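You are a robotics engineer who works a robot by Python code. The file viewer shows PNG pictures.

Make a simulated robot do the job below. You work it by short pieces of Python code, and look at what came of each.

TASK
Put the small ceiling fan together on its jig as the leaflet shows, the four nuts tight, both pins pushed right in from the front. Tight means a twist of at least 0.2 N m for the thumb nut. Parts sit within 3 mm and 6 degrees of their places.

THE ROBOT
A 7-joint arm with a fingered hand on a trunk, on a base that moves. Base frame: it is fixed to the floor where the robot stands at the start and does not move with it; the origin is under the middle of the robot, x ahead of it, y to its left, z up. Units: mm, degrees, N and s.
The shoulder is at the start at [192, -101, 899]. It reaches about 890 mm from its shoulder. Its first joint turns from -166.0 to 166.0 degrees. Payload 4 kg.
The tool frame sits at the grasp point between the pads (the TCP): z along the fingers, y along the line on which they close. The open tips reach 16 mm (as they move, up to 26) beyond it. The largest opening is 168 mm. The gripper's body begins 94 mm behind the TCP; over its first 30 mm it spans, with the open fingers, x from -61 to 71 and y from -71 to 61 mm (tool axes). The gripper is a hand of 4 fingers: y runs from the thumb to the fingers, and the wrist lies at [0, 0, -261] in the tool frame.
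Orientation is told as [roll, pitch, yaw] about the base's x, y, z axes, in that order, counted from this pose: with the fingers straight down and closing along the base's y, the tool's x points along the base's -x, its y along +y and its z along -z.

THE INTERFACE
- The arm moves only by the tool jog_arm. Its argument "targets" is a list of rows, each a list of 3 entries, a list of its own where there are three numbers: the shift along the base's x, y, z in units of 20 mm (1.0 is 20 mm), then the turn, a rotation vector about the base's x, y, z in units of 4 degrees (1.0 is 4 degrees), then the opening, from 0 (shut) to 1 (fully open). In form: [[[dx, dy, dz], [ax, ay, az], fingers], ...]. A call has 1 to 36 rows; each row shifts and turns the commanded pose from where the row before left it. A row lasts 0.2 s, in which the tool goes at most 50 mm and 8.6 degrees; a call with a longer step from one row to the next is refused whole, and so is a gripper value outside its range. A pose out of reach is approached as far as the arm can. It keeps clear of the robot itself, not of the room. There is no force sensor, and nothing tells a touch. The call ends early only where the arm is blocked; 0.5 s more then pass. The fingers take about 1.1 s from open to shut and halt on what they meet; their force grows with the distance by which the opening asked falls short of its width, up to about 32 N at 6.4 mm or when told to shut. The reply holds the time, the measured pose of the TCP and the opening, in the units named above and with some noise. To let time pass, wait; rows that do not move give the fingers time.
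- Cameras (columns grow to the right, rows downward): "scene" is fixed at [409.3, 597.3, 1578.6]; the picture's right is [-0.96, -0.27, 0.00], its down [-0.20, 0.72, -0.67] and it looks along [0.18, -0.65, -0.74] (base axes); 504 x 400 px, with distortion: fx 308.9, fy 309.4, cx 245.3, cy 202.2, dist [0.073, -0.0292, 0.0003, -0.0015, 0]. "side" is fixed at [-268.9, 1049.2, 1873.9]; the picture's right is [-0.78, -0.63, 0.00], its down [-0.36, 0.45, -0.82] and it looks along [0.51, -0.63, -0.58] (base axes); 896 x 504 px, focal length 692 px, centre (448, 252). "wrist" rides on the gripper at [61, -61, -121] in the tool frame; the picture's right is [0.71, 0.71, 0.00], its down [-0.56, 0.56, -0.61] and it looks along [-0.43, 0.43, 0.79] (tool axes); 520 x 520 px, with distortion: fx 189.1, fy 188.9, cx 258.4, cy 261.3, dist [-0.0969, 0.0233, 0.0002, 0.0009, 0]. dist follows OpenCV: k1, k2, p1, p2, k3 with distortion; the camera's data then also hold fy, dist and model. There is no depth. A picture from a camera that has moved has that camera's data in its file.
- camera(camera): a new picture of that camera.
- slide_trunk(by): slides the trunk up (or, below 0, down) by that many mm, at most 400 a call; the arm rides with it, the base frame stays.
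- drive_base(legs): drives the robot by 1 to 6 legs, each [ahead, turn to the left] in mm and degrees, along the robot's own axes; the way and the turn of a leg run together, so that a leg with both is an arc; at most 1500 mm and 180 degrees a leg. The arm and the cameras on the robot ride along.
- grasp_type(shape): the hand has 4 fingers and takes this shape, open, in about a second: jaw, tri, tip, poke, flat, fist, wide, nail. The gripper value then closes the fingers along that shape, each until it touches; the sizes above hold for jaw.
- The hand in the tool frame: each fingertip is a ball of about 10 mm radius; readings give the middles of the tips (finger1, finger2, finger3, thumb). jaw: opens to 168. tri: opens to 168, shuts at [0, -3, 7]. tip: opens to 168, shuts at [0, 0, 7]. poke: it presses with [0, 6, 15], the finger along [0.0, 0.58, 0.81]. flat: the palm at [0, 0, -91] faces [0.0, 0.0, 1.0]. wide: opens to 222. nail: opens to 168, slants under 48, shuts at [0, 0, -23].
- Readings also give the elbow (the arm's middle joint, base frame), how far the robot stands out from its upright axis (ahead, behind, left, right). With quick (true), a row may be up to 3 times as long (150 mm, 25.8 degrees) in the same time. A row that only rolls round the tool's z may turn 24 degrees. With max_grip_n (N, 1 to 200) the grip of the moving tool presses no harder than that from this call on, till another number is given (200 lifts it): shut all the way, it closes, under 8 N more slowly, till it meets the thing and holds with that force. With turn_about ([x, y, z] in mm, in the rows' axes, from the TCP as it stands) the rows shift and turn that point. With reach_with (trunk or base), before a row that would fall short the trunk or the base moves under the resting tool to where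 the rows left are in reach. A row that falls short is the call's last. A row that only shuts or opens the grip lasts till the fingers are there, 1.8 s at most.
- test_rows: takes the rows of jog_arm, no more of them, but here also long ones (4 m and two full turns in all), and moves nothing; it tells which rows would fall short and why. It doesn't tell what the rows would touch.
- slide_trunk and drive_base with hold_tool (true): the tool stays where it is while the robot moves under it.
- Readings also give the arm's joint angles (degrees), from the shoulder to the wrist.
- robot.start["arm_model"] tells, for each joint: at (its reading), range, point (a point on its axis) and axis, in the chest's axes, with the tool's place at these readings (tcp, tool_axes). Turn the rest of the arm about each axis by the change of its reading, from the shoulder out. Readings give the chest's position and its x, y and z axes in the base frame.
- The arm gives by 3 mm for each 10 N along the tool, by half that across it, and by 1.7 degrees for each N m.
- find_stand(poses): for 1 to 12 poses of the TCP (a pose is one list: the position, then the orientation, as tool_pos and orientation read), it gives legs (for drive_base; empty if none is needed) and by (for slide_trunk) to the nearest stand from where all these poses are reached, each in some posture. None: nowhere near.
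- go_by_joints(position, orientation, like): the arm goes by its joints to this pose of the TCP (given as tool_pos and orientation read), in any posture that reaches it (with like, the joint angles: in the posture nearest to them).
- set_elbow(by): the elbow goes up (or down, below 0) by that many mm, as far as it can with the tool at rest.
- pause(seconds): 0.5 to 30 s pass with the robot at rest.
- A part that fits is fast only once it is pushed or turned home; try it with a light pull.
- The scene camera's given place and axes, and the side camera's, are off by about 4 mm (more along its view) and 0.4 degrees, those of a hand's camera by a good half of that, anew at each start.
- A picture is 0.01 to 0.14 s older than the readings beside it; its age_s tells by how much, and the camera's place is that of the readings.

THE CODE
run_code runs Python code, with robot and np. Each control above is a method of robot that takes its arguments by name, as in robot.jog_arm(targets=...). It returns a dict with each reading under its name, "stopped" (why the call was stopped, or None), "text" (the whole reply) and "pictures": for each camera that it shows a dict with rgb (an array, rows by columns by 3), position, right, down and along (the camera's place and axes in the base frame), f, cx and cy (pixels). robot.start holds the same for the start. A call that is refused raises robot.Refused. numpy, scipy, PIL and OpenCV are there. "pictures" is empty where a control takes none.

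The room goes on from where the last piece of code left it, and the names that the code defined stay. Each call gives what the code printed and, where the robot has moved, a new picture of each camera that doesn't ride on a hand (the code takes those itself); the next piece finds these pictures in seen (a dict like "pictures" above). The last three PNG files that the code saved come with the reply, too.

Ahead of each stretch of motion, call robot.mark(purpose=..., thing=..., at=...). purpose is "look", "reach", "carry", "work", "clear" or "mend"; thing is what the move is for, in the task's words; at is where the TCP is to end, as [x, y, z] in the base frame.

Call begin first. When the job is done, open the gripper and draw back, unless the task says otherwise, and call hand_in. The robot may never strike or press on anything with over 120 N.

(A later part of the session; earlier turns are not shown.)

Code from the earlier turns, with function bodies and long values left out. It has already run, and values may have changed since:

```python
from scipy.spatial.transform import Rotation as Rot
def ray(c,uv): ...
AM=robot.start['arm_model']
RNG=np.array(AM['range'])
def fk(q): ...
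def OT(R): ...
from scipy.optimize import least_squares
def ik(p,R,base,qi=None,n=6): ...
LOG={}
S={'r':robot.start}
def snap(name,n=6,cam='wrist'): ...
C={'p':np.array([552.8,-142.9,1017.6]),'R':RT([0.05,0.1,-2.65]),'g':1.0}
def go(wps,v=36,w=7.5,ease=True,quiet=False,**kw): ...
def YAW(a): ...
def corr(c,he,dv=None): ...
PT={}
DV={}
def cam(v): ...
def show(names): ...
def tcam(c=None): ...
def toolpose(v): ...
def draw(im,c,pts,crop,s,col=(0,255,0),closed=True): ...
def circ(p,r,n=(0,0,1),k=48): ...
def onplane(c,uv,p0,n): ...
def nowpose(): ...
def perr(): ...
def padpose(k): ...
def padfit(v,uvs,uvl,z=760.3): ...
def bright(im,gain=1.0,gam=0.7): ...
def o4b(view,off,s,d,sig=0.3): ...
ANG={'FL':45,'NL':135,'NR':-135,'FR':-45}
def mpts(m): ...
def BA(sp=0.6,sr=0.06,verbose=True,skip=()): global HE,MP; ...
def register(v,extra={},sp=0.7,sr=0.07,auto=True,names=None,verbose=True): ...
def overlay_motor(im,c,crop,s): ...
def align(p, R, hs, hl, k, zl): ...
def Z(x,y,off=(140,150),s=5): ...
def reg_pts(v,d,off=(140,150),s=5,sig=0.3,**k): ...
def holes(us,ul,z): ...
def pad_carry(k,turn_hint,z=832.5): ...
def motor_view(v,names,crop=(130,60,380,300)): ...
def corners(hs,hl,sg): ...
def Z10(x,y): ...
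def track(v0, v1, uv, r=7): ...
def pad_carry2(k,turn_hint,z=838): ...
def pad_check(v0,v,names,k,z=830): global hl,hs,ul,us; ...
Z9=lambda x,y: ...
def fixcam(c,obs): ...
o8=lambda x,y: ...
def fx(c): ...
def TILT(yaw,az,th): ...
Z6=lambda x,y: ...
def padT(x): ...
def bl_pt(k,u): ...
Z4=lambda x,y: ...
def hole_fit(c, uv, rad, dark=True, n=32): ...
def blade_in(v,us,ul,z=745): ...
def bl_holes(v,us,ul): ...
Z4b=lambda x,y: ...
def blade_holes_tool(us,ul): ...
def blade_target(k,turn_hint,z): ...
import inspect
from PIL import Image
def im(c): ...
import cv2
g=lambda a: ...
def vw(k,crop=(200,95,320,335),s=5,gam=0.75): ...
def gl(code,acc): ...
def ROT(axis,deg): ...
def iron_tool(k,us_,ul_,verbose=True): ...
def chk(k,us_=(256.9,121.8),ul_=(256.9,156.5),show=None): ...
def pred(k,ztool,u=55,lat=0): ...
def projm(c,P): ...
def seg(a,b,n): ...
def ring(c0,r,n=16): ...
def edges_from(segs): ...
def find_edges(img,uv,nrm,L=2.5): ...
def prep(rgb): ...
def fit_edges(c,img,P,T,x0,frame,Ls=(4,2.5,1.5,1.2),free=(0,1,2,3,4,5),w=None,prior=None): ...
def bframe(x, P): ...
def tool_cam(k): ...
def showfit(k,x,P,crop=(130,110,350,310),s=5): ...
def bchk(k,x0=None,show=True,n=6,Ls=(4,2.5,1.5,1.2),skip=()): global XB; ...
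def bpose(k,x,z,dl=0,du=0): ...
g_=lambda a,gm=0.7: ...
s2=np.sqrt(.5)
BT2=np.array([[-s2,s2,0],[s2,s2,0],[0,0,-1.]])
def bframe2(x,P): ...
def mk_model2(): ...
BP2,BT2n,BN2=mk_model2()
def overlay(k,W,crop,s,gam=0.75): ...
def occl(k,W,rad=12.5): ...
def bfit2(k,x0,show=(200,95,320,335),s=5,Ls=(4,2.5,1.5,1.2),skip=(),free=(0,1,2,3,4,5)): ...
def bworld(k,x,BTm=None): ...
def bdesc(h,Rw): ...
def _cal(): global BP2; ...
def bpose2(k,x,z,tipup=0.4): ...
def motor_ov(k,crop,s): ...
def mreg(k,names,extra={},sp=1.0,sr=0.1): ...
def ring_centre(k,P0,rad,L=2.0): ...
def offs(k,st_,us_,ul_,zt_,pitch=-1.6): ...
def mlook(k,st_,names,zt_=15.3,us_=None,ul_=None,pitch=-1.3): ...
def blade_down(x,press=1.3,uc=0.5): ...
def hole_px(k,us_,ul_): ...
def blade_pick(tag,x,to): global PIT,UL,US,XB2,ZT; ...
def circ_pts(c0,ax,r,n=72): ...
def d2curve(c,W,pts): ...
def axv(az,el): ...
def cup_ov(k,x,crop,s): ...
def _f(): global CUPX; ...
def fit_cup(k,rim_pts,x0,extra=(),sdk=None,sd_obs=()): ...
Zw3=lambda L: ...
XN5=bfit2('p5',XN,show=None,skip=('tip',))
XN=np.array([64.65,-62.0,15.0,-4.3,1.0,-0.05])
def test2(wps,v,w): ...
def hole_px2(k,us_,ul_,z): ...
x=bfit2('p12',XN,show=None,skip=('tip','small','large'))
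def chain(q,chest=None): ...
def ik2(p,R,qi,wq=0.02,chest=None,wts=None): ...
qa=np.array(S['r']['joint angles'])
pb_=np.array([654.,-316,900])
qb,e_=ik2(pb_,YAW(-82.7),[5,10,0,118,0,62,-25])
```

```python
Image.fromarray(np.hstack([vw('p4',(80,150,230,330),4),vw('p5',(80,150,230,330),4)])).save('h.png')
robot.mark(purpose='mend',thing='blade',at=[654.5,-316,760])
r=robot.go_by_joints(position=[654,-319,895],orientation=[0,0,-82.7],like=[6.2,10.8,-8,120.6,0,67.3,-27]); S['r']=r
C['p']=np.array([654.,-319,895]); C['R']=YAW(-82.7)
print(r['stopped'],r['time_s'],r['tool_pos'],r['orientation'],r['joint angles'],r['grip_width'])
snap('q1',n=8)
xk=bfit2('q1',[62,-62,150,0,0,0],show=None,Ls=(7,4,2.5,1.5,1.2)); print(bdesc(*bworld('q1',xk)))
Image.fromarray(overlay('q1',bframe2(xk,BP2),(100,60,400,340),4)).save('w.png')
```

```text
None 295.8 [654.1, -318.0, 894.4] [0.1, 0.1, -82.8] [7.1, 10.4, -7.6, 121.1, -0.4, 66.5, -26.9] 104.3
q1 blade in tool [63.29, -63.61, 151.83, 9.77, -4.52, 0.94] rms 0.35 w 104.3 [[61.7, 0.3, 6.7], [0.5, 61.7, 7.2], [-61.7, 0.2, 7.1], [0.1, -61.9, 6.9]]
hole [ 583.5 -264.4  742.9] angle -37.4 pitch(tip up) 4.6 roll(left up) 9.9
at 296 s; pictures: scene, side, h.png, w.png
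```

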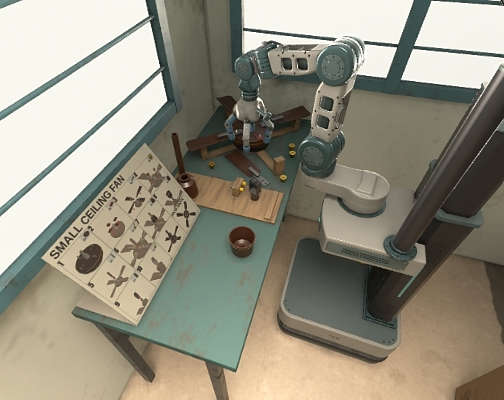

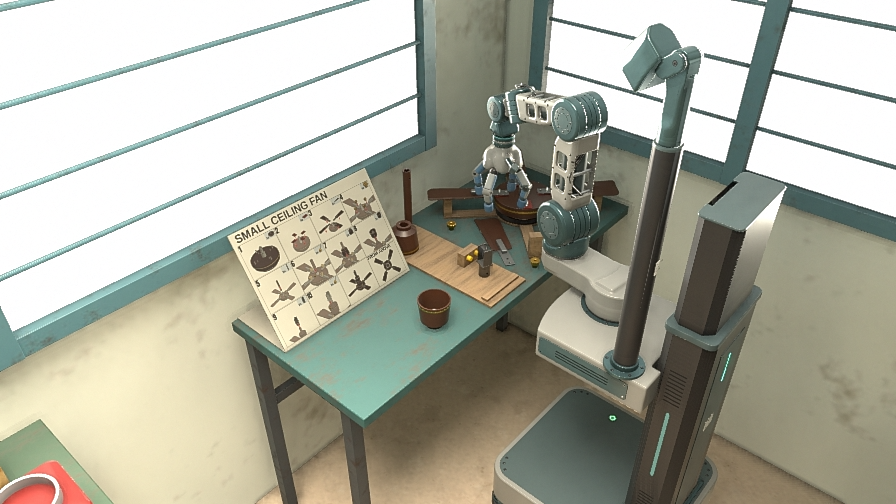

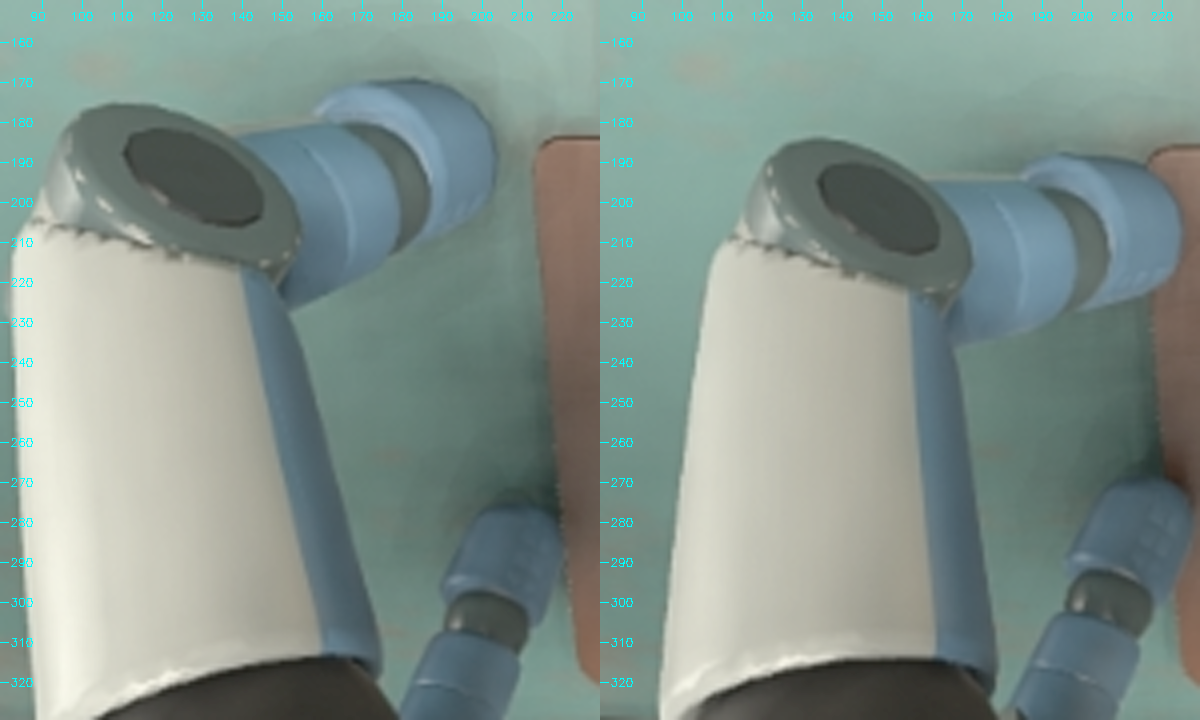

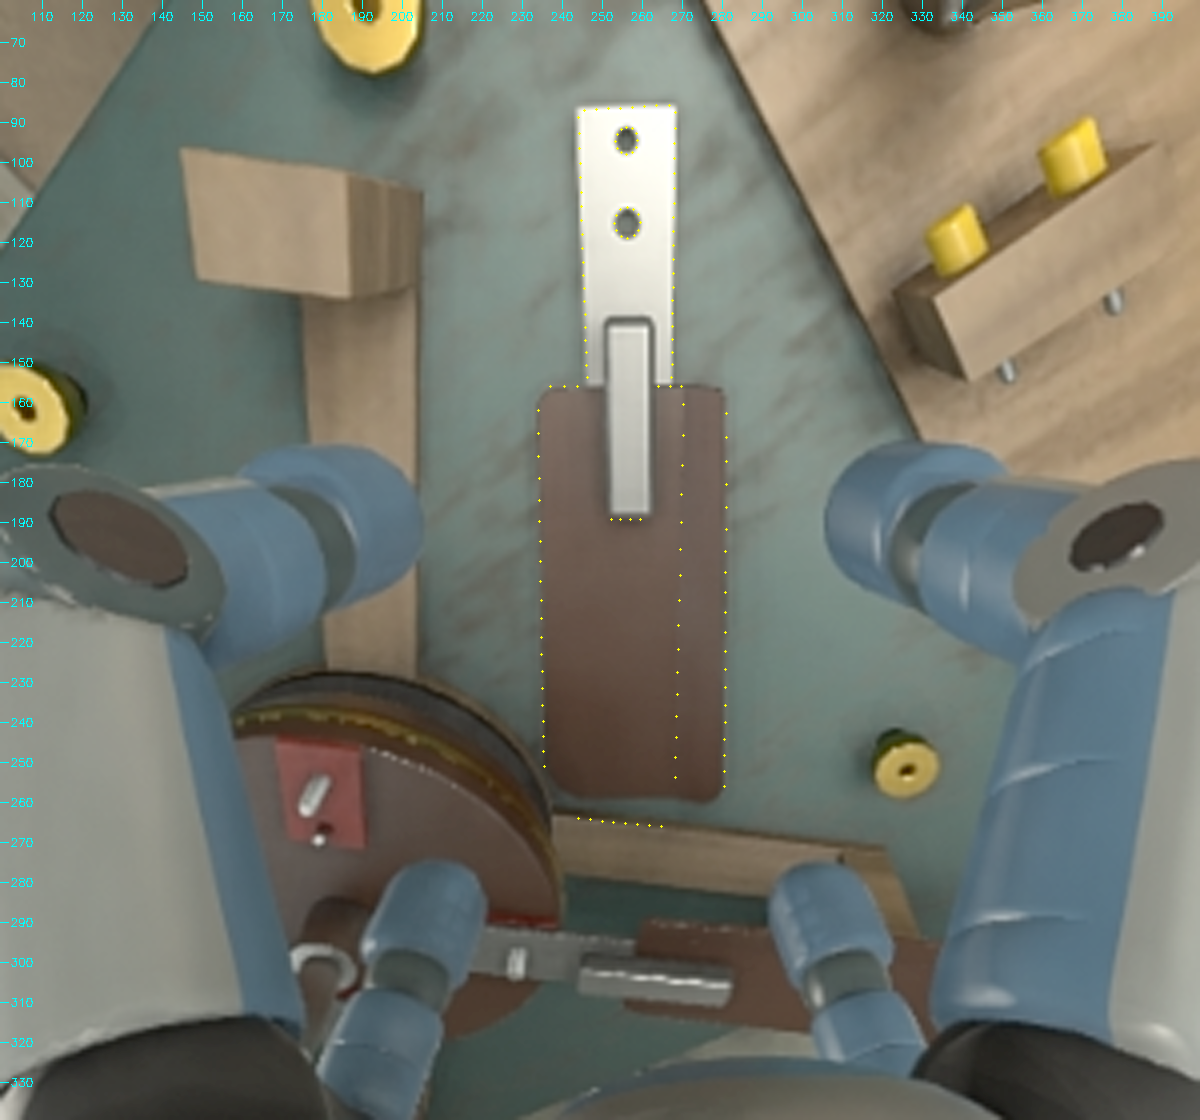

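```python
xk=bfit2('q1',[63,-63,150,0,0,1],show=None,skip=('tip',),free=(0,1,2,5)); hk,Rk=bworld('q1',xk); print(bdesc(hk,Rk))
T=tcam()
def onx(uv,x):
    d=np.array(ray(T,uv)).ravel()[-3:] if np.array(ray(T,uv)).size==3 else None
    return np.asarray(T['position'])+d*(x-T['position'][0])/d[0]
for uv in [(127.8,193.2),(149.3,200.7),(109.5,175),(154,207),(90,200)]: print(uv,onx(uv,10.5))
c=cam('q1'); Zq=lambda L:np.array([(100+x/4-.5,60+y/4-.5) for x,y in L])
for n,P in (('gold',[(240,722),(300,712),(380,718),(450,750),(510,805),(545,865)]),('top edge',[(370,748),(420,765),(465,790),(510,835)])):
    o=least_squares(lambda x:d2curve(c,circ_pts([690.8,-493.5,x[0]],[0,0,1],x[1],180),Zq(P)),[795,87]); print(n,o.x,o.fun.max())
```

```text
q1 blade in tool [63.23, -63.45, 152.73, 0.0, 0.0, 0.65] rms 0.26 w 104.3 [[61.7, 0.3, 6.7], [0.5, 61.7, 7.2], [-61.7, 0.2, 7.1], [0.1, -61.9, 6.9]]
hole [ 583.7 -264.5  742. ] angle -37.3 pitch(tip up) 0.1 roll(left up) 0.2
(127.8, 193.2) [ 10.5 -77.7 -51.2]
(149.3, 200.7) [ 10.5 -70.8 -46.6]
(109.5, 175) [ 10.5 -86.7 -48.6]
(154, 207) [ 10.5 -67.8 -48.2]
(90, 200) [ 10.5 -81.8 -65.9]
gold [781.8  80.5] 1.5242570879820962
top edge [792.   75.3] 0.15961612435064507
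at 296 s; pictures: none, as the robot has not moved
```

```python
UC=90; want=np.array([UC*s2,-UC*s2]); dd=C['R']@np.r_[xk[:2]-want,0]; print(dd)
go([dict(d=dd+[0,0.5,-60],g=100,R=YAW(-82.3),n=3),dict(d=[0,0,-55],n=4)],max_grip_n=15)
xk=bfit2('q2',[want[0],want[1],36,0,0,0],show=(150,80,370,340),s=4,Ls=(7,4,2.5,1.5,1.2),skip=('tip',)); print(bdesc(*bworld('q2',xk)))
```

```text
[ 0.2 -0.4  0. ]
t 297.7 pos [653.7, -318.4, 780.7] ori [0.1, 0.2, -82.4] err [-0.5  0.5  0.7] [ 0.2 -0.1 -0.1] w 99.5 q [7.2, 10.0, 6.3, 133.0, -0.2, 40.8, -27.4] cz 978.7
q2 blade in tool [63.84, -62.75, 37.3, -2.74, 0.59, 0.25] rms 0.32 w 99.5 [[59.3, 0.4, 6.9], [0.0, 59.0, 7.4], [-59.7, -0.2, 7.4], [-0.7, -58.9, 7.1]]
hole [ 583.9 -265.4  743.4] angle -37.0 pitch(tip up) -0.7 roll(left up) -2.6
at 298 s; pictures: scene, side, h.png
```

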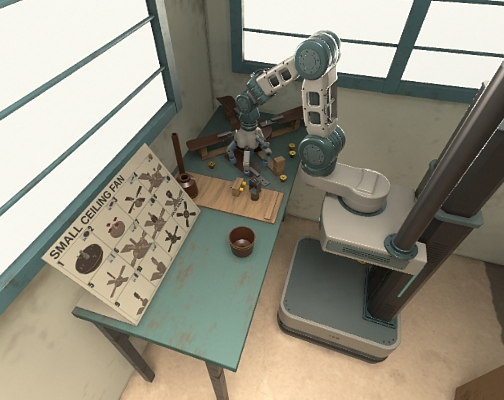

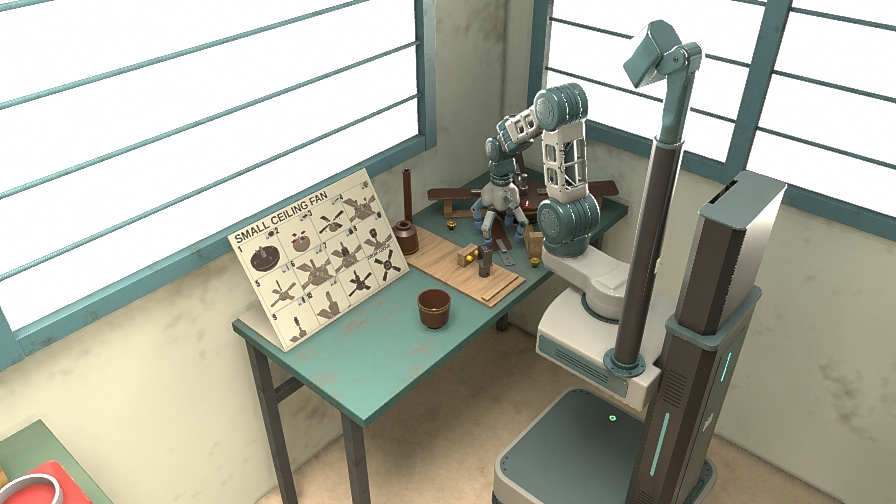

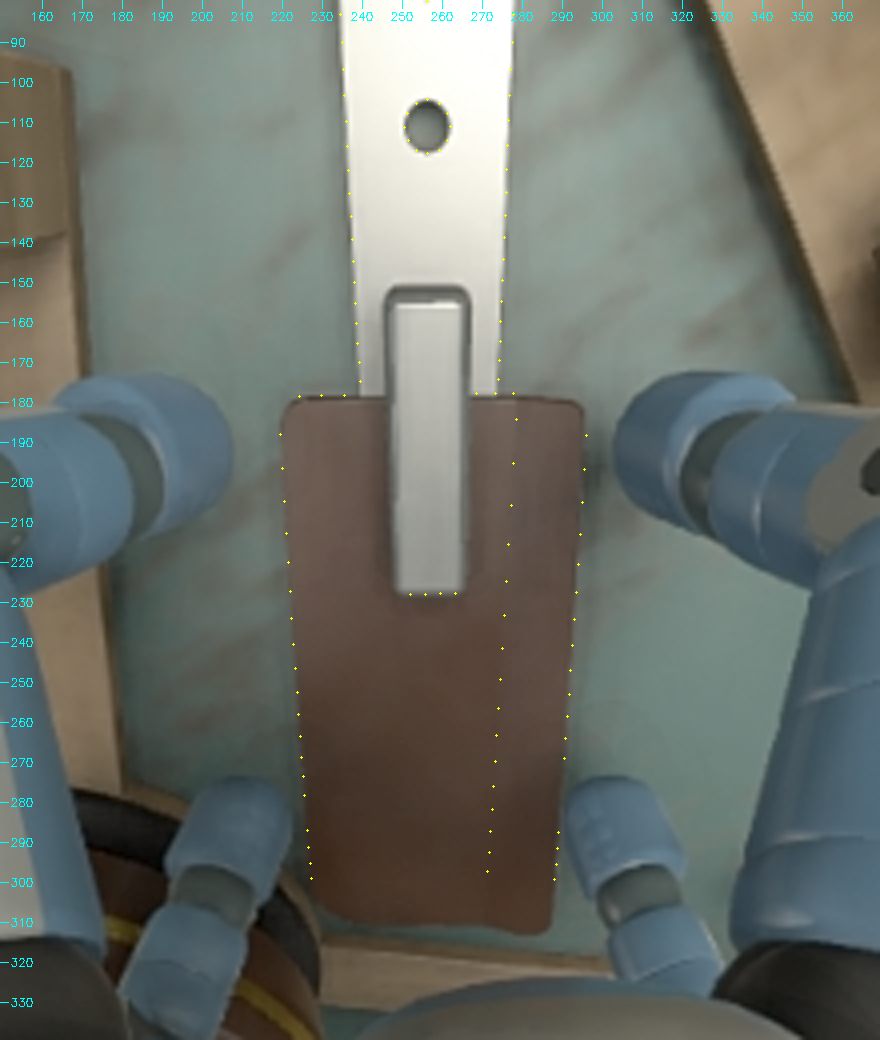

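```python
dd=C['R']@np.r_[xk[:2]-want,0]
go([dict(d=dd*0.8+[0,0,-23.3],n=6)])
xk=bfit2('q3',[want[0],want[1],15,0,0.5,0],show=None,skip=('tip',))
if 13.3<xk[2]<15.8:
    go([dict(g=0,n=1),dict(g=0,n=9)],ease=False,max_grip_n=15)
    xk=bfit2('q4',xk,show=None,skip=('tip',))
    robot.mark(purpose='carry',thing='blade',at=[580,-375,832])
    go([dict(d=[0,3,16],n=5)],max_grip_n=22)
    xk=bfit2('q5',xk,show=(150,40,370,340),s=4,skip=('tip',)); print(bdesc(*bworld('q5',xk)))
```

```text
t 299.4 pos [654.4, -318.2, 758.3] ori [0.2, 0.2, -82.3] err [-0.5  0.4  1.6] [ 0.2 -0.2 -0. ] w 100.1 q [7.2, 10.0, 10.2, 134.3, -0.2, 35.5, -27.4] cz 978.7
q3 blade in tool [64.61, -61.41, 10.82, -14.25, -0.2, -0.28] rms 0.34 w 100.1 [[59.3, 0.4, 6.9], [0.7, 60.0, 6.5], [-60.9, 0.9, 6.6], [-0.7, -58.9, 7.1]]
at 299 s; pictures: scene, side
```

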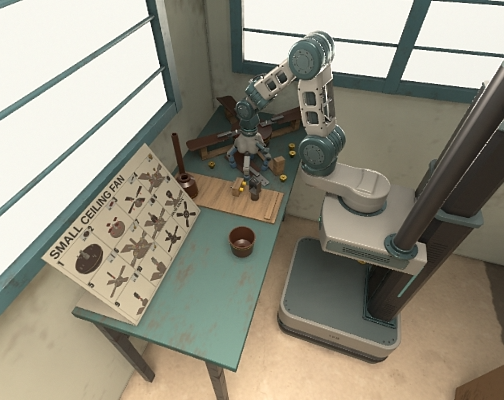

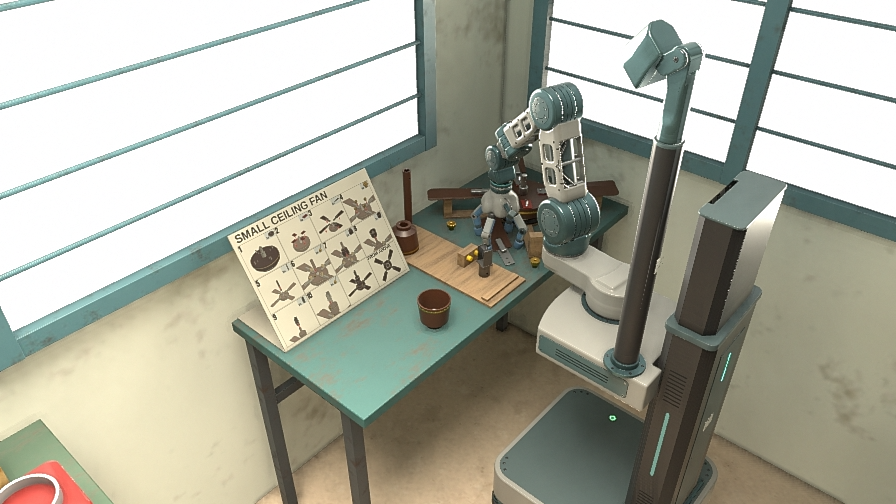

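```python
x=bfit2('q3',[want[0],want[1],15,0,0.5,0],show=None,skip=('tip',),free=(0,1,2,5))
Image.fromarray(np.hstack([overlay('q3',bframe2(x,BP2),(150,40,370,340),3),vw('p4',(150,40,370,340),3)])).save('h.png')
```

```text
q3 blade in tool [64.63, -61.66, 11.92, 0.0, 0.5, -0.72] rms 0.58 w 100.1 [[59.3, 0.4, 6.9], [0.7, 60.0, 6.5], [-60.9, 0.9, 6.6], [-0.7, -58.9, 7.1]]
at 299 s; pictures: h.png
```

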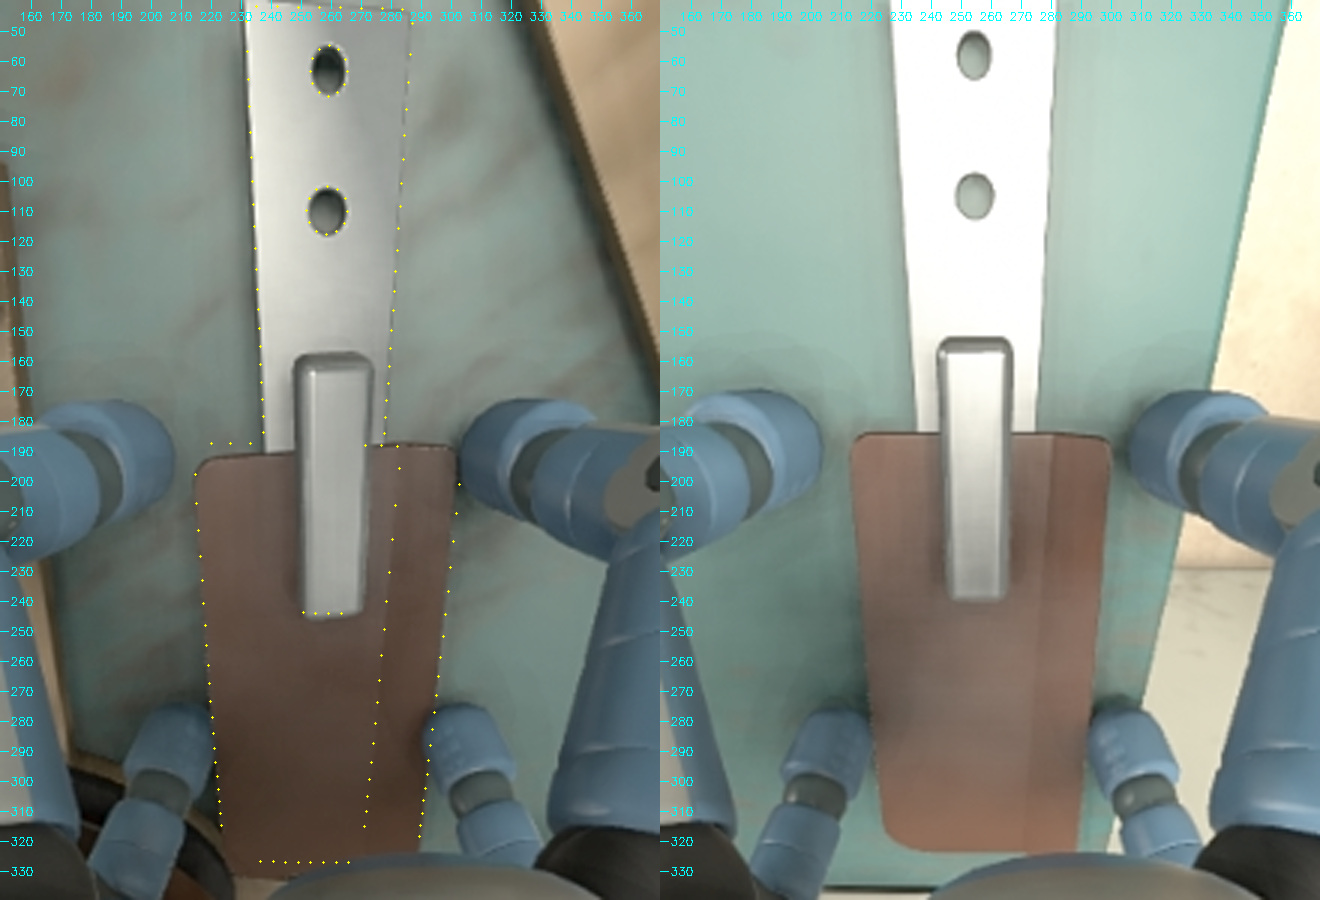

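```python
lq=np.array([np.sin(np.radians(37.3)),np.cos(np.radians(37.3)),0])
go([dict(g=112,d=lq*1.0,n=2),dict(g=112,n=1)],ease=False)
xk=bfit2('q4',[want[0],want[1],14.5,0,0.5,0],show=(150,40,370,340),s=3,skip=('tip',)); print(bdesc(*bworld('q4',xk)))
```

```text
t 301.0 pos [654.9, -318.9, 756.7] ori [0.0, 0.0, -82.4] err [-0.6 -1.1  0. ] [ 0.   0.  -0.1] w 112.0 q [7.1, 9.9, 10.5, 133.9, -0.1, 35.6, -27.3] cz 978.7
q4 blade in tool [63.89, -63.25, 13.28, -0.73, 0.54, -0.2] rms 0.31 w 112.0 [[65.5, 0.2, 7.0], [0.1, 65.3, 7.1], [-66.5, -0.4, 7.0], [0.3, -64.5, 6.6]]
hole [ 584.4 -263.8  743.1] angle -37.7 pitch(tip up) -0.5 roll(left up) -0.7
at 301 s; pictures: scene, side, h.png
```

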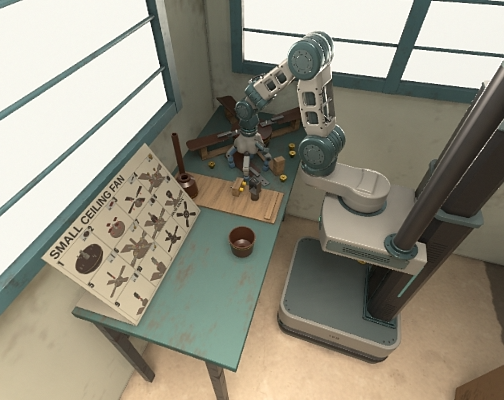

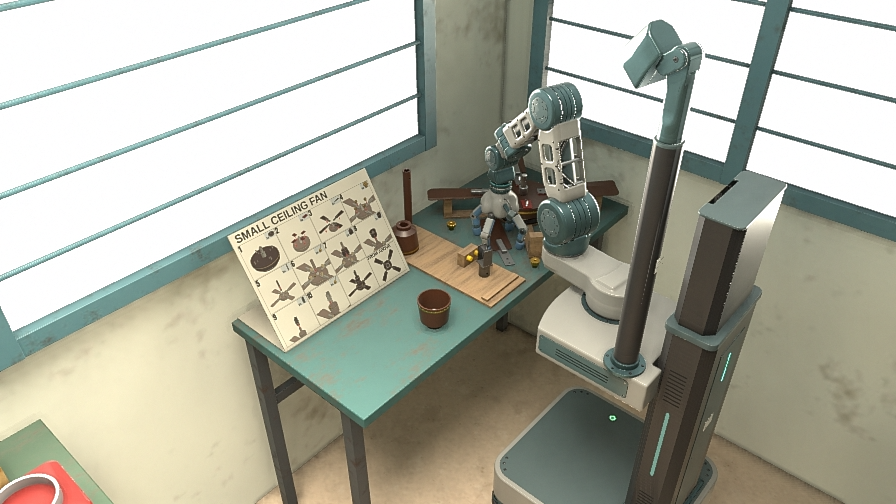

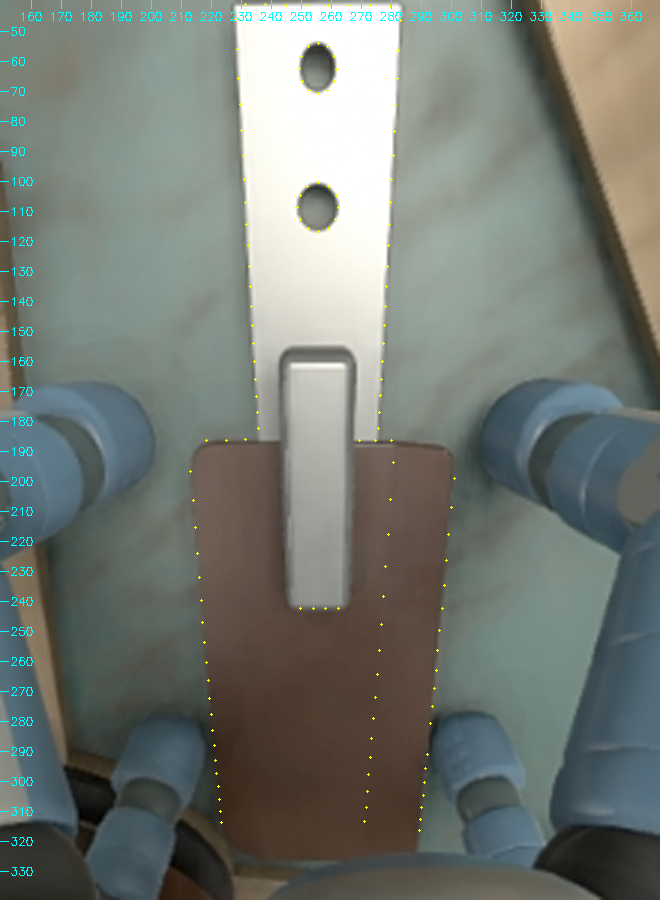

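```python
go([dict(d=lq*0.8+[0,0,0.5],n=1),dict(g=0,n=1),dict(g=0,n=9)],ease=False,max_grip_n=15)
xk=bfit2('q5',[want[0],want[1],15,-3,0.5,0],show=(150,40,370,340),s=3,skip=('tip',)); print(bdesc(*bworld('q5',xk)))
def fingers_in_blade(k,x):
    Rb=BT2@Rot.from_rotvec(np.radians(x[3:6])).as_matrix()
    for t in LOG[k]['read']['fingertips']:
        u,l,h=Rb.T@(np.array(t)-x[:3]); e=np.interp(u,[52,190],[31.6,38.1]) if l>0 else np.interp(u,[52,190],[30.7,38.7])
        print('  u %.1f outside %.1f above %.1f'%(u,abs(l)-e,h-(4.5 if l>0 else 0)))
fingers_in_blade('q5',xk); print('blade 4:'); fingers_in_blade('p5',XN5)
```

```text
t 303.7 pos [654.0, -317.1, 759.9] ori [0.2, 0.2, -82.5] err [-2.   0.1  2.7] [ 0.2 -0.2 -0.2] w 77.3 q [7.2, 10.0, 9.7, 134.1, -0.3, 36.1, -27.3] cz 978.2
q5 blade in tool [62.58, -61.38, 16.2, -3.63, 0.39, -0.02] rms 0.27 w 77.3 [[46.8, -0.2, 6.4], [-0.5, 52.7, 5.5], [-50.6, -0.1, 5.6], [0.9, -44.1, 5.4]]
hole [ 584.3 -263.9  744.2] angle -37.4 pitch(tip up) -0.2 roll(left up) -3.4
  u 54.3 outside -0.3 above 7.7
  u 125.2 outside 0.3 above 9.3
  u 123.3 outside 2.5 above 9.1
  u 55.8 outside 1.1 above 9.2
blade 4:
  u 54.7 outside 0.7 above 9.2
  u 127.0 outside 0.7 above 9.8
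  u 126.0 outside 2.7 above 9.1
  u 58.2 outside 2.2 above 7.6
at 304 s; pictures: scene, side, h.png
```

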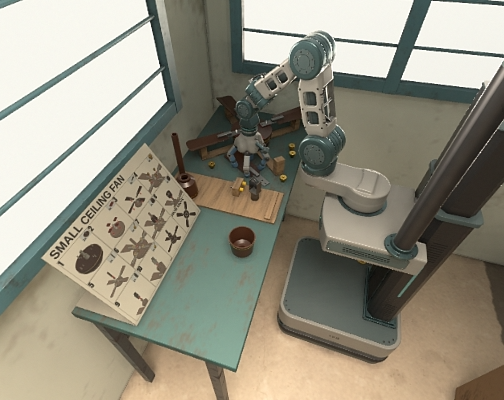

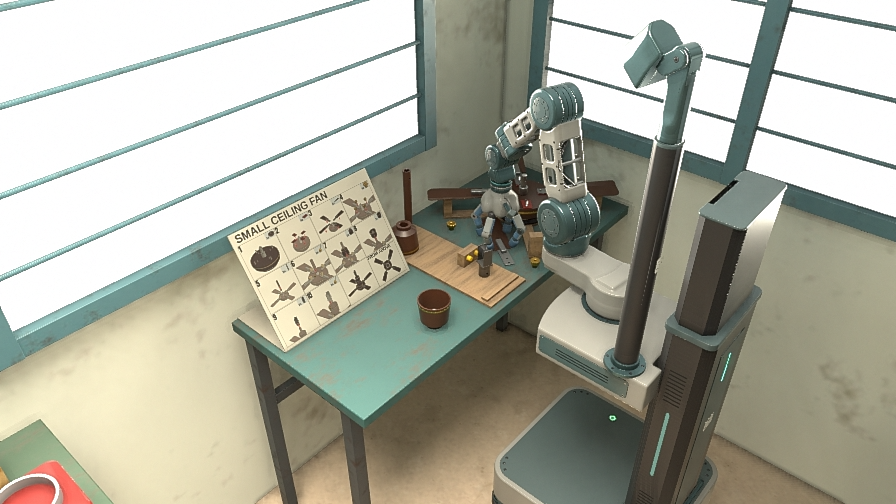

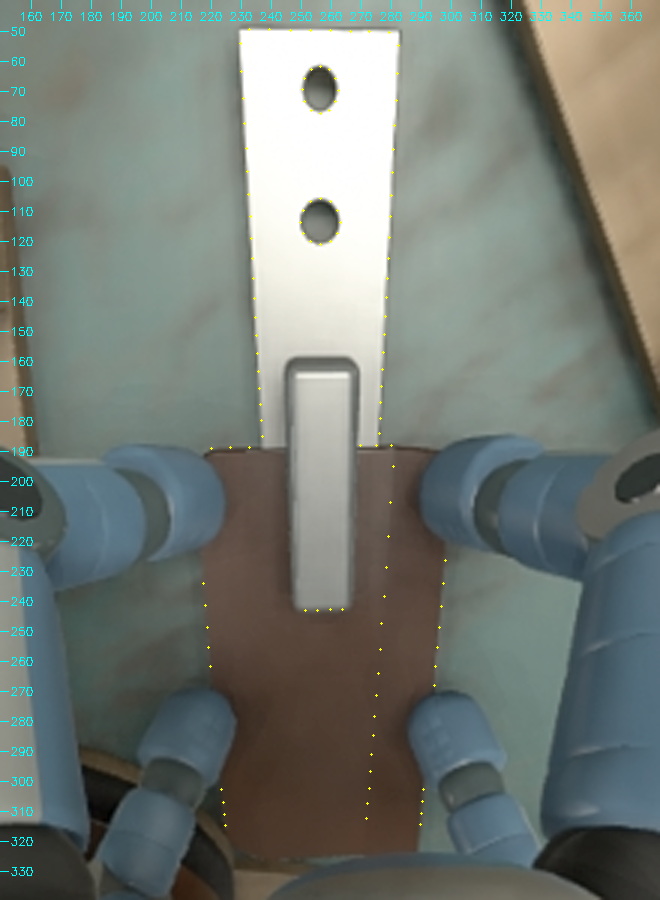

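```python
robot.mark(purpose='carry',thing='blade',at=[580,-375,832])
go([dict(d=[-1,5,12],n=3),dict(d=[-7,20,8],n=3),dict(d=[-3,0,92],n=5)],v=20,max_grip_n=22)
xk=bfit2('q6',xk,show=(150,40,370,340),s=3,skip=('tip',)); fingers_in_blade('q6',xk)
```

```text
t 306.5 pos [645.9, -290.9, 870.1] ori [0.0, 0.2, -82.4] err [0.9 1.3 0.9] [ 0.2  0.  -0.1] w 77.3 q [4.5, 9.6, -8.6, 128.5, -0.4, 60.2, -24.0] cz 978.1
q6 blade in tool [62.5, -61.21, 15.69, -4.66, 0.26, -0.1] rms 0.27 w 77.3 [[46.8, -0.2, 6.4], [-0.5, 52.7, 5.5], [-50.2, -0.2, 6.9], [0.9, -44.1, 5.4]]
  u 54.1 outside -0.4 above 7.6
  u 125.0 outside 0.2 above 9.2
  u 122.9 outside 2.2 above 6.4
  u 55.7 outside 1.2 above 8.0
at 307 s; pictures: scene, side, h.png
```

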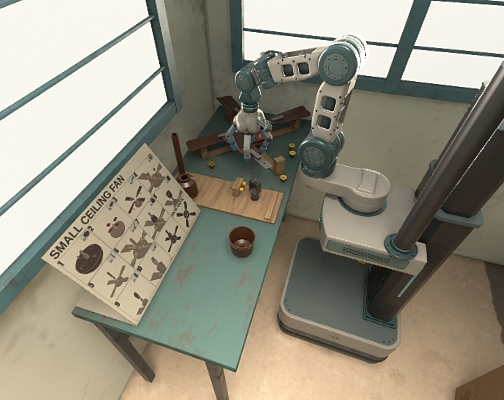

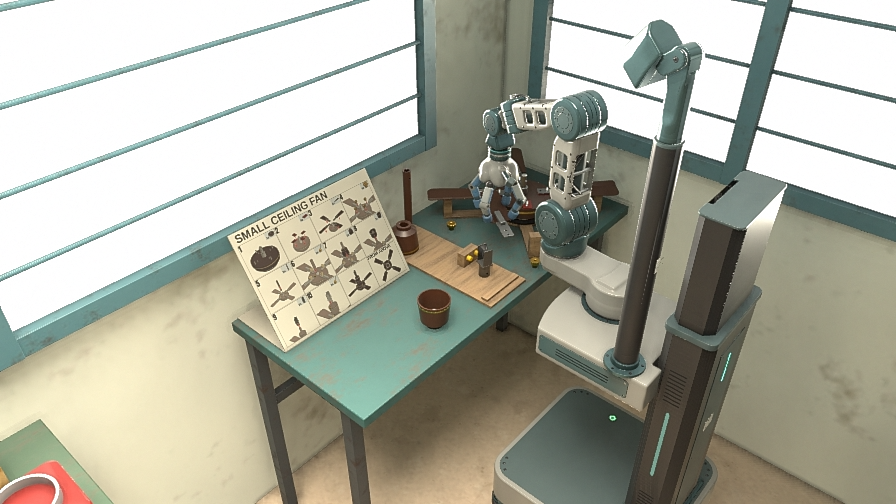

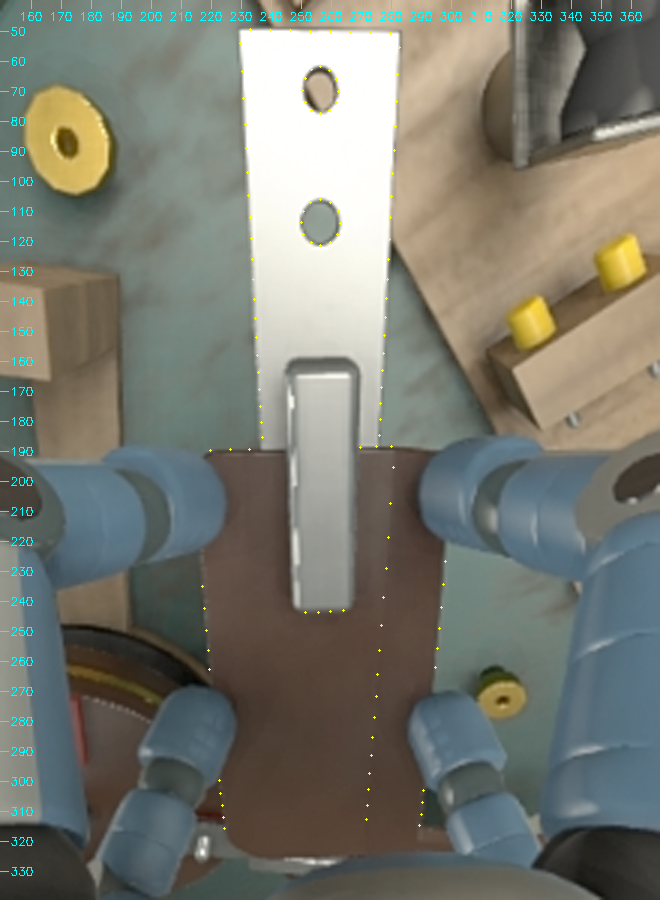

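```python
XN=np.array([62.5,-61.2,15.4,-4.2,0.7,-0.1])
pT,RTt=bpose2('NL',XN,833,tipup=0.3); print(pT,OT(RTt))
pc=pT-np.array([0.5,1.0,0.5])
WP=[dict(p=[625,-320,872],turn=-70),dict(p=[598,-355,872],turn=-70),dict(p=[pc[0],pc[1],866],R=RTt),dict(p=pc,v=10)]
test2(WP,24,6)
go(WP,v=24,w=6)
x=bfit2('q7',XN,show=None,skip=('tip','small','large')); DV['q7']=np.zeros(6)
def motor_ov(k,crop,s):
    a=vw(k,crop,s).copy(); c=cam(k)
    for n in ['s'+x for x in ANG]+['g'+x for x in ANG]+['spin','col']:
        q=projm(c,PT[n])[0]
        if np.all(np.abs(q)<1000): cv2.circle(a,(int(round((q[0]+.5-crop[0])*s)),int(round((q[1]+.5-crop[1])*s))),2,(0,255,0),-1)
    return a
Image.fromarray(motor_ov('q7',(220,25,300,135),9)).save('w.png'); print({n:projm(cam('q7'),PT[n])[0] for n in ['sNL','gNL']})
```

```text
[ 583.2 -375.9  849.8] [ 3.7  2.3 88.3]
35 rows
every row is in reach
fingertips at the last pose, as now bent (base frame): [[581.0, -424.0, 845.0], [529.0, -375.0, 846.0], [583.0, -326.0, 840.0], [626.0, -378.0, 840.0]]
t 313.9 pos [582.2, -376.0, 847.6] ori [3.6, 2.3, 88.5] err [-0.5  0.9 -1.7] [-0.  -0.1  0.2] w 77.1 q [-11.4, 50.3, -1.8, 126.6, 7.4, 56.3, 133.9] cz 978.1
q7 blade in tool [62.55, -60.66, 14.37, -4.55, 1.17, -0.02] rms 0.47 w 77.1 [[46.8, -0.2, 6.4], [-0.5, 52.7, 5.5], [-50.2, -0.3, 6.8], [0.9, -44.1, 5.4]]
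{'sNL': array([252.7, 113.4]), 'gNL': array([251.8,  73.2])}
at 314 s; pictures: scene, side, w.png
```

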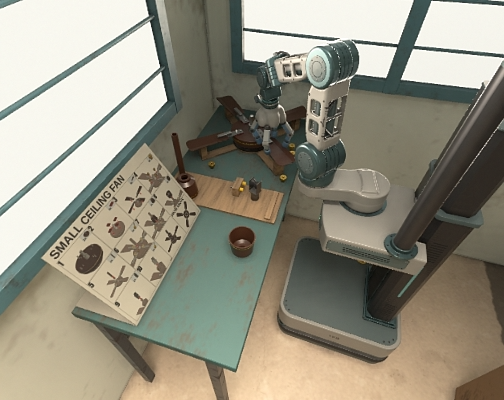

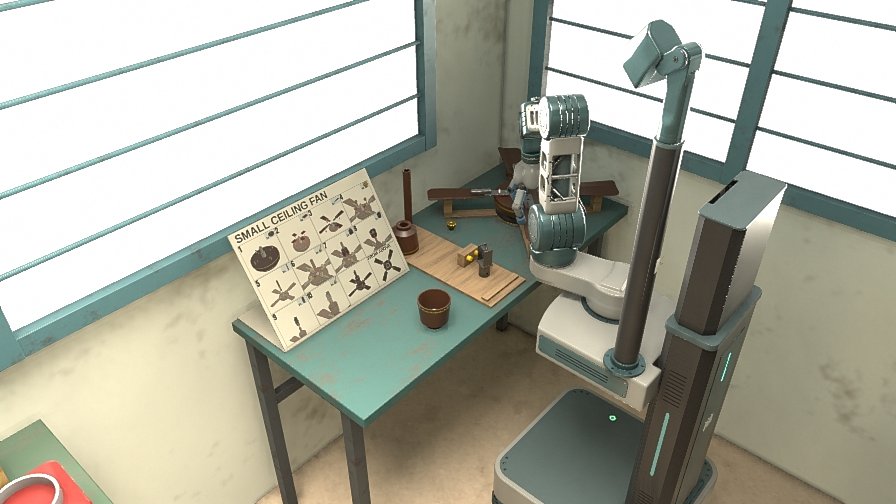

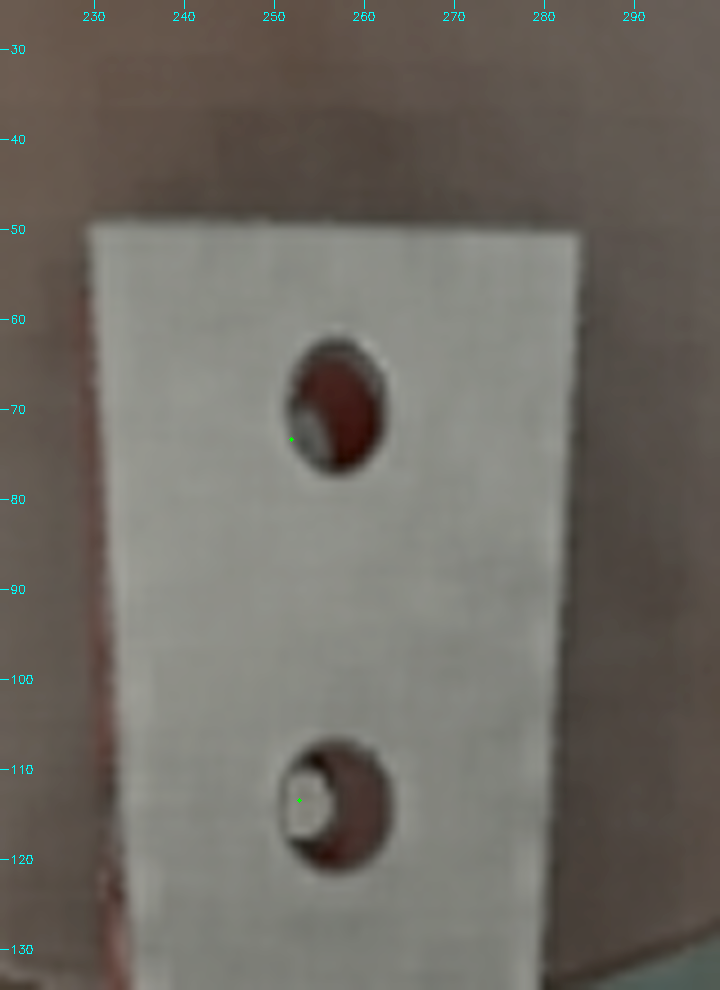

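```python
import inspect
print(C)
US,UL=hole_px2('q7',(256.9,69.7),(256.8,113.6),15.)
print(US,UL)
print(mreg('q7',[],extra={'sNL':(252.9,113.8),'gNL':(252.3,73.3)}))
sh,zi,eF,lF=offs('q7','NL',US,UL,14.8,1.0)
print(sh,zi,eF,lF)
```

```text
{'p': array([ 582.7, -376.9,  849.3]), 'R': array([[-0. , -1. , -0.1],
       [-1. ,  0. , -0. ],
       [ 0. ,  0.1, -1. ]]), 'g': np.float64(0.0)}
[256.9  69.9] [256.8 114.2]
reg q7 [0.21, 0.01, -0.36, 0.01, -0.0, 0.01] {'sNL': [-0.1, 0.1], 'gNL': [0.1, -0.1]}
None
need  peg: du -0.34 dl -1.91 | stud: du -0.31 dl -1.94 | iron top z 831.5 831.5 spacing 20.00
[1.6 1.1 0. ] 831.5048989336113 [-0.7  0.7  0. ] [-0.7 -0.7  0. ]
at 314 s; pictures: none, as the robot has not moved
```

```python
robot.mark(purpose='carry',thing='blade',at=[584,-375,832.5])
go([dict(d=[1.6,1.1,-2.5],n=2),dict(d=[0,0,0],n=2)],max_grip_n=22)
snap('q8',n=10); DV['q8']=np.zeros(6)
Image.fromarray(motor_ov('q8',(220,25,300,135),9)).save('w.png')
```

```text
t 315.0 pos [584.5, -373.9, 846.2] ori [3.6, 2.3, 88.5] err [ 0.2  1.9 -0.6] [-0.  -0.1  0.2] w 77.1 q [-11.6, 50.1, -1.5, 126.5, 7.3, 56.0, 134.4] cz 978.1
at 315 s; pictures: scene, side, w.png
```

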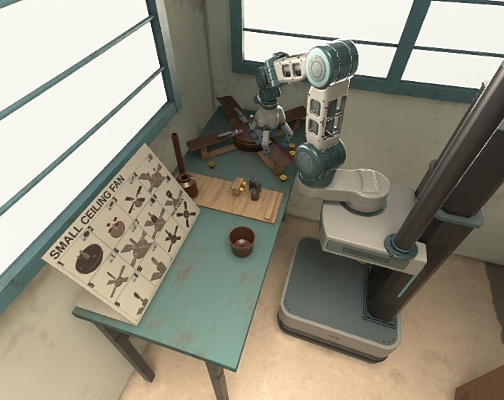

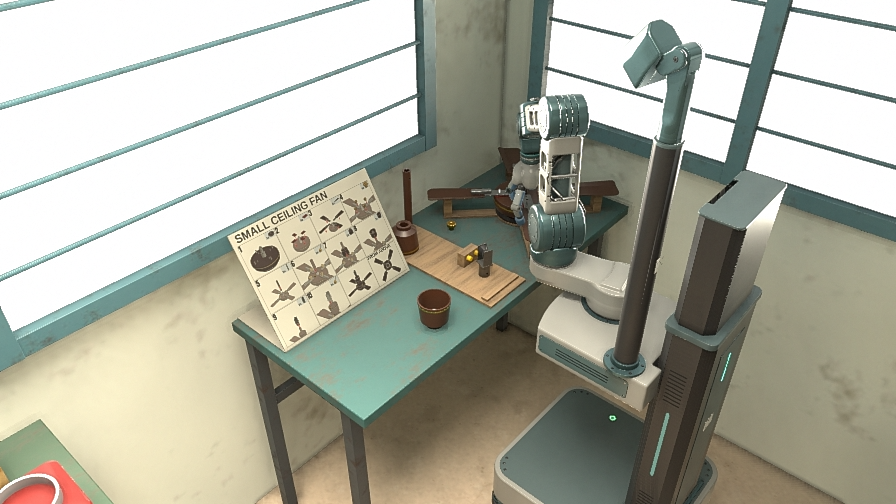

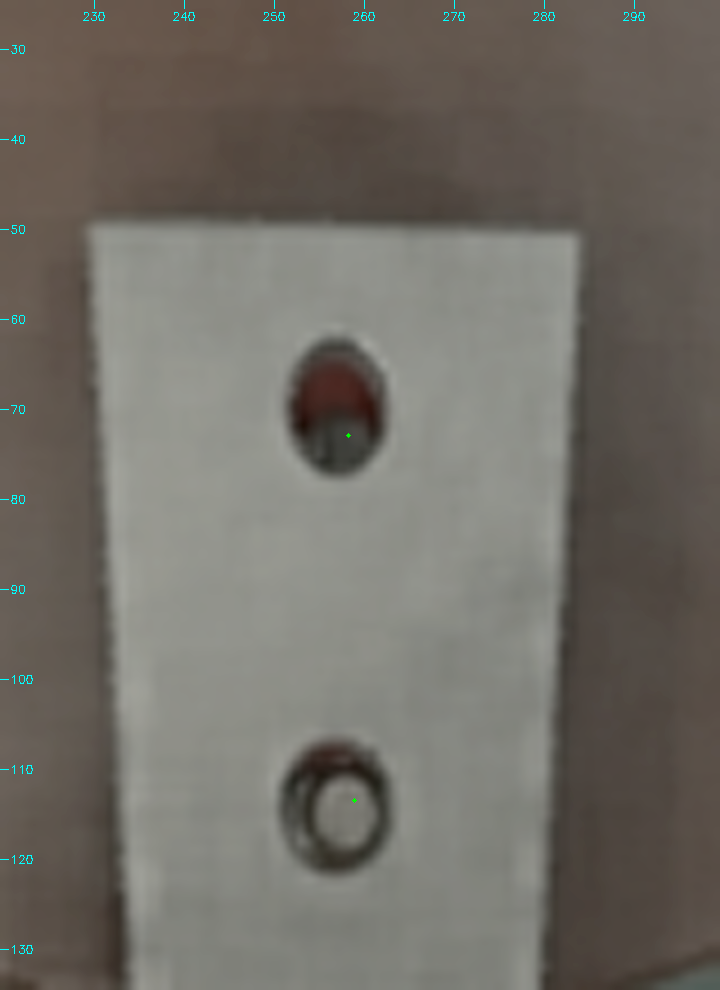

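```python
mreg('q8',[],extra={'sNL':(257.9,114.6),'gNL':(257.2,73.5)})
sh,zi,eF,lF=offs('q8','NL',US,UL,14.8,1.0); print(sh,zi)
go([dict(d=[sh[0]*0.8,sh[1]*0.8,-2],n=2),dict(d=[0,0,-5],n=3),dict(d=[0,0,0],n=1)],max_grip_n=22)
snap('q9',n=10); DV['q9']=np.zeros(6)
Image.fromarray(motor_ov('q9',(220,25,300,135),9)).save('w.png')
```

```text
reg q8 [-0.1, -0.72, -0.6, -0.01, 0.01, 0.0] {'sNL': [-0.0, 0.3], 'gNL': [0.0, -0.2]}
need  peg: du 0.00 dl 0.89 | stud: du 0.03 dl 0.89 | iron top z 829.6 829.6 spacing 20.00
[-0.7 -0.6  0. ] 829.6482360685151
t 316.5 pos [582.6, -376.4, 840.0] ori [3.6, 2.4, 88.6] err [-1.1 -0.2  0.2] [-0.1 -0.1  0.3] w 77.1 q [-11.5, 50.3, -0.8, 127.4, 7.0, 54.3, 134.3] cz 978.1
at 317 s; pictures: scene, side, w.png
```

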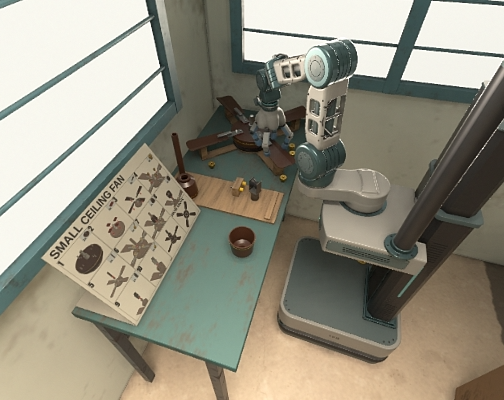

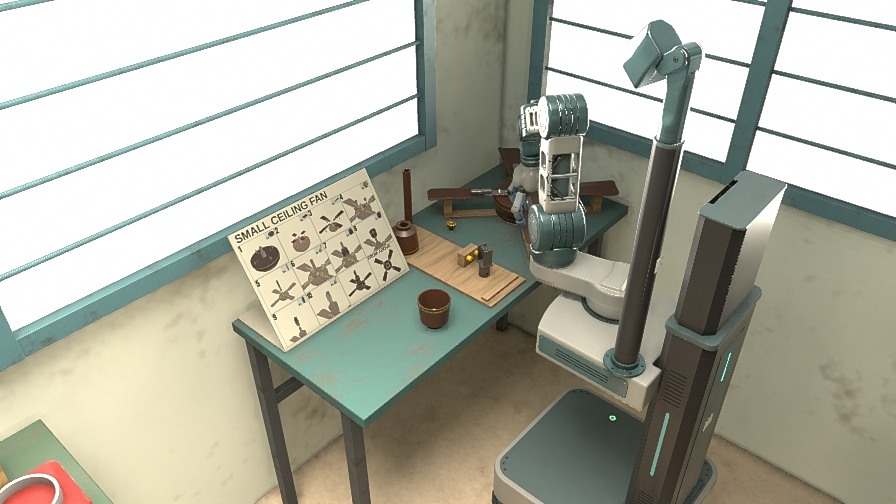

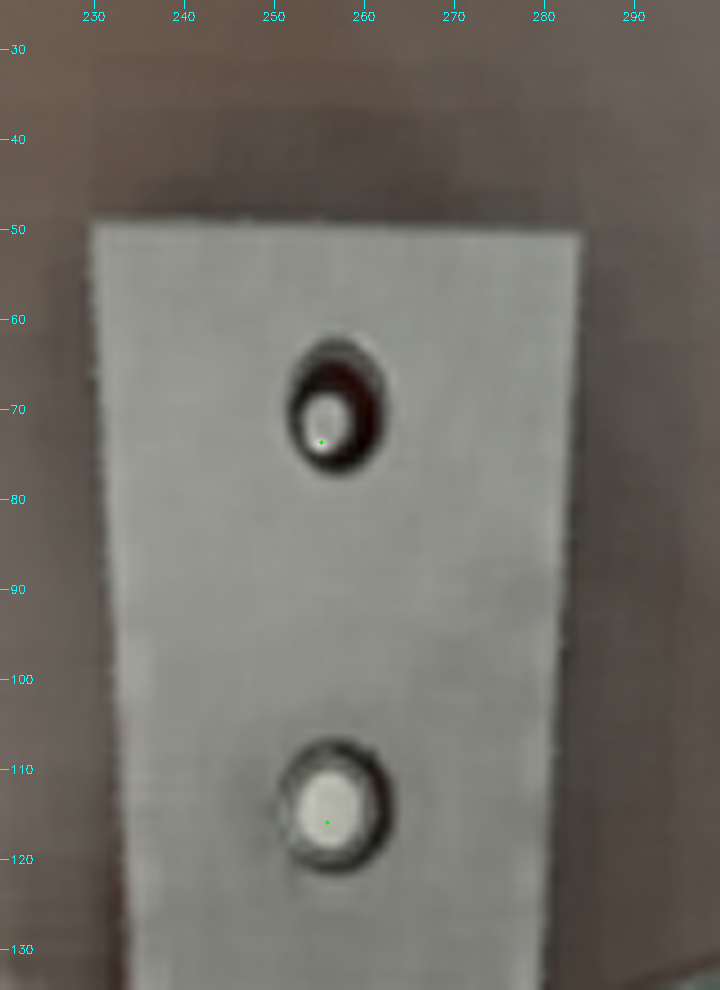

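```python
mreg('q9',[],extra={'sNL':(256.1,114.5),'gNL':(255.6,71.7)})
sh,zi,eF,lF=offs('q9','NL',US,UL,14.8,1.0); print(sh,zi)
go([dict(d=[0.3,0.25,-2],n=1),dict(d=[0,0,-5.3],n=3),dict(d=[0,0,0],n=1)],max_grip_n=22)
snap('q10',n=10); DV['q10']=np.zeros(6)
Image.fromarray(motor_ov('q10',(220,25,300,135),9)).save('w.png')
Image.fromarray(vw('q10',(0,0,520,520),2)).save('w2.png')
```

```text
reg q9 [-0.33, 0.59, -0.37, 0.02, 0.01, 0.01] {'sNL': [-0.1, 0.1], 'gNL': [0.1, -0.1]}
need  peg: du 0.10 dl -0.48 | stud: du 0.13 dl -0.55 | iron top z 823.4 823.4 spacing 20.00
[0.3 0.4 0. ] 823.3833907917456
t 317.8 pos [583.6, -376.3, 833.1] ori [3.6, 2.3, 88.5] err [-0.4 -0.3  0.6] [-0.  -0.1  0.2] w 77.1 q [-11.5, 50.3, 0.1, 128.0, 6.8, 53.0, 134.7] cz 978.1
at 318 s; pictures: scene, side, w.png, w2.png
```

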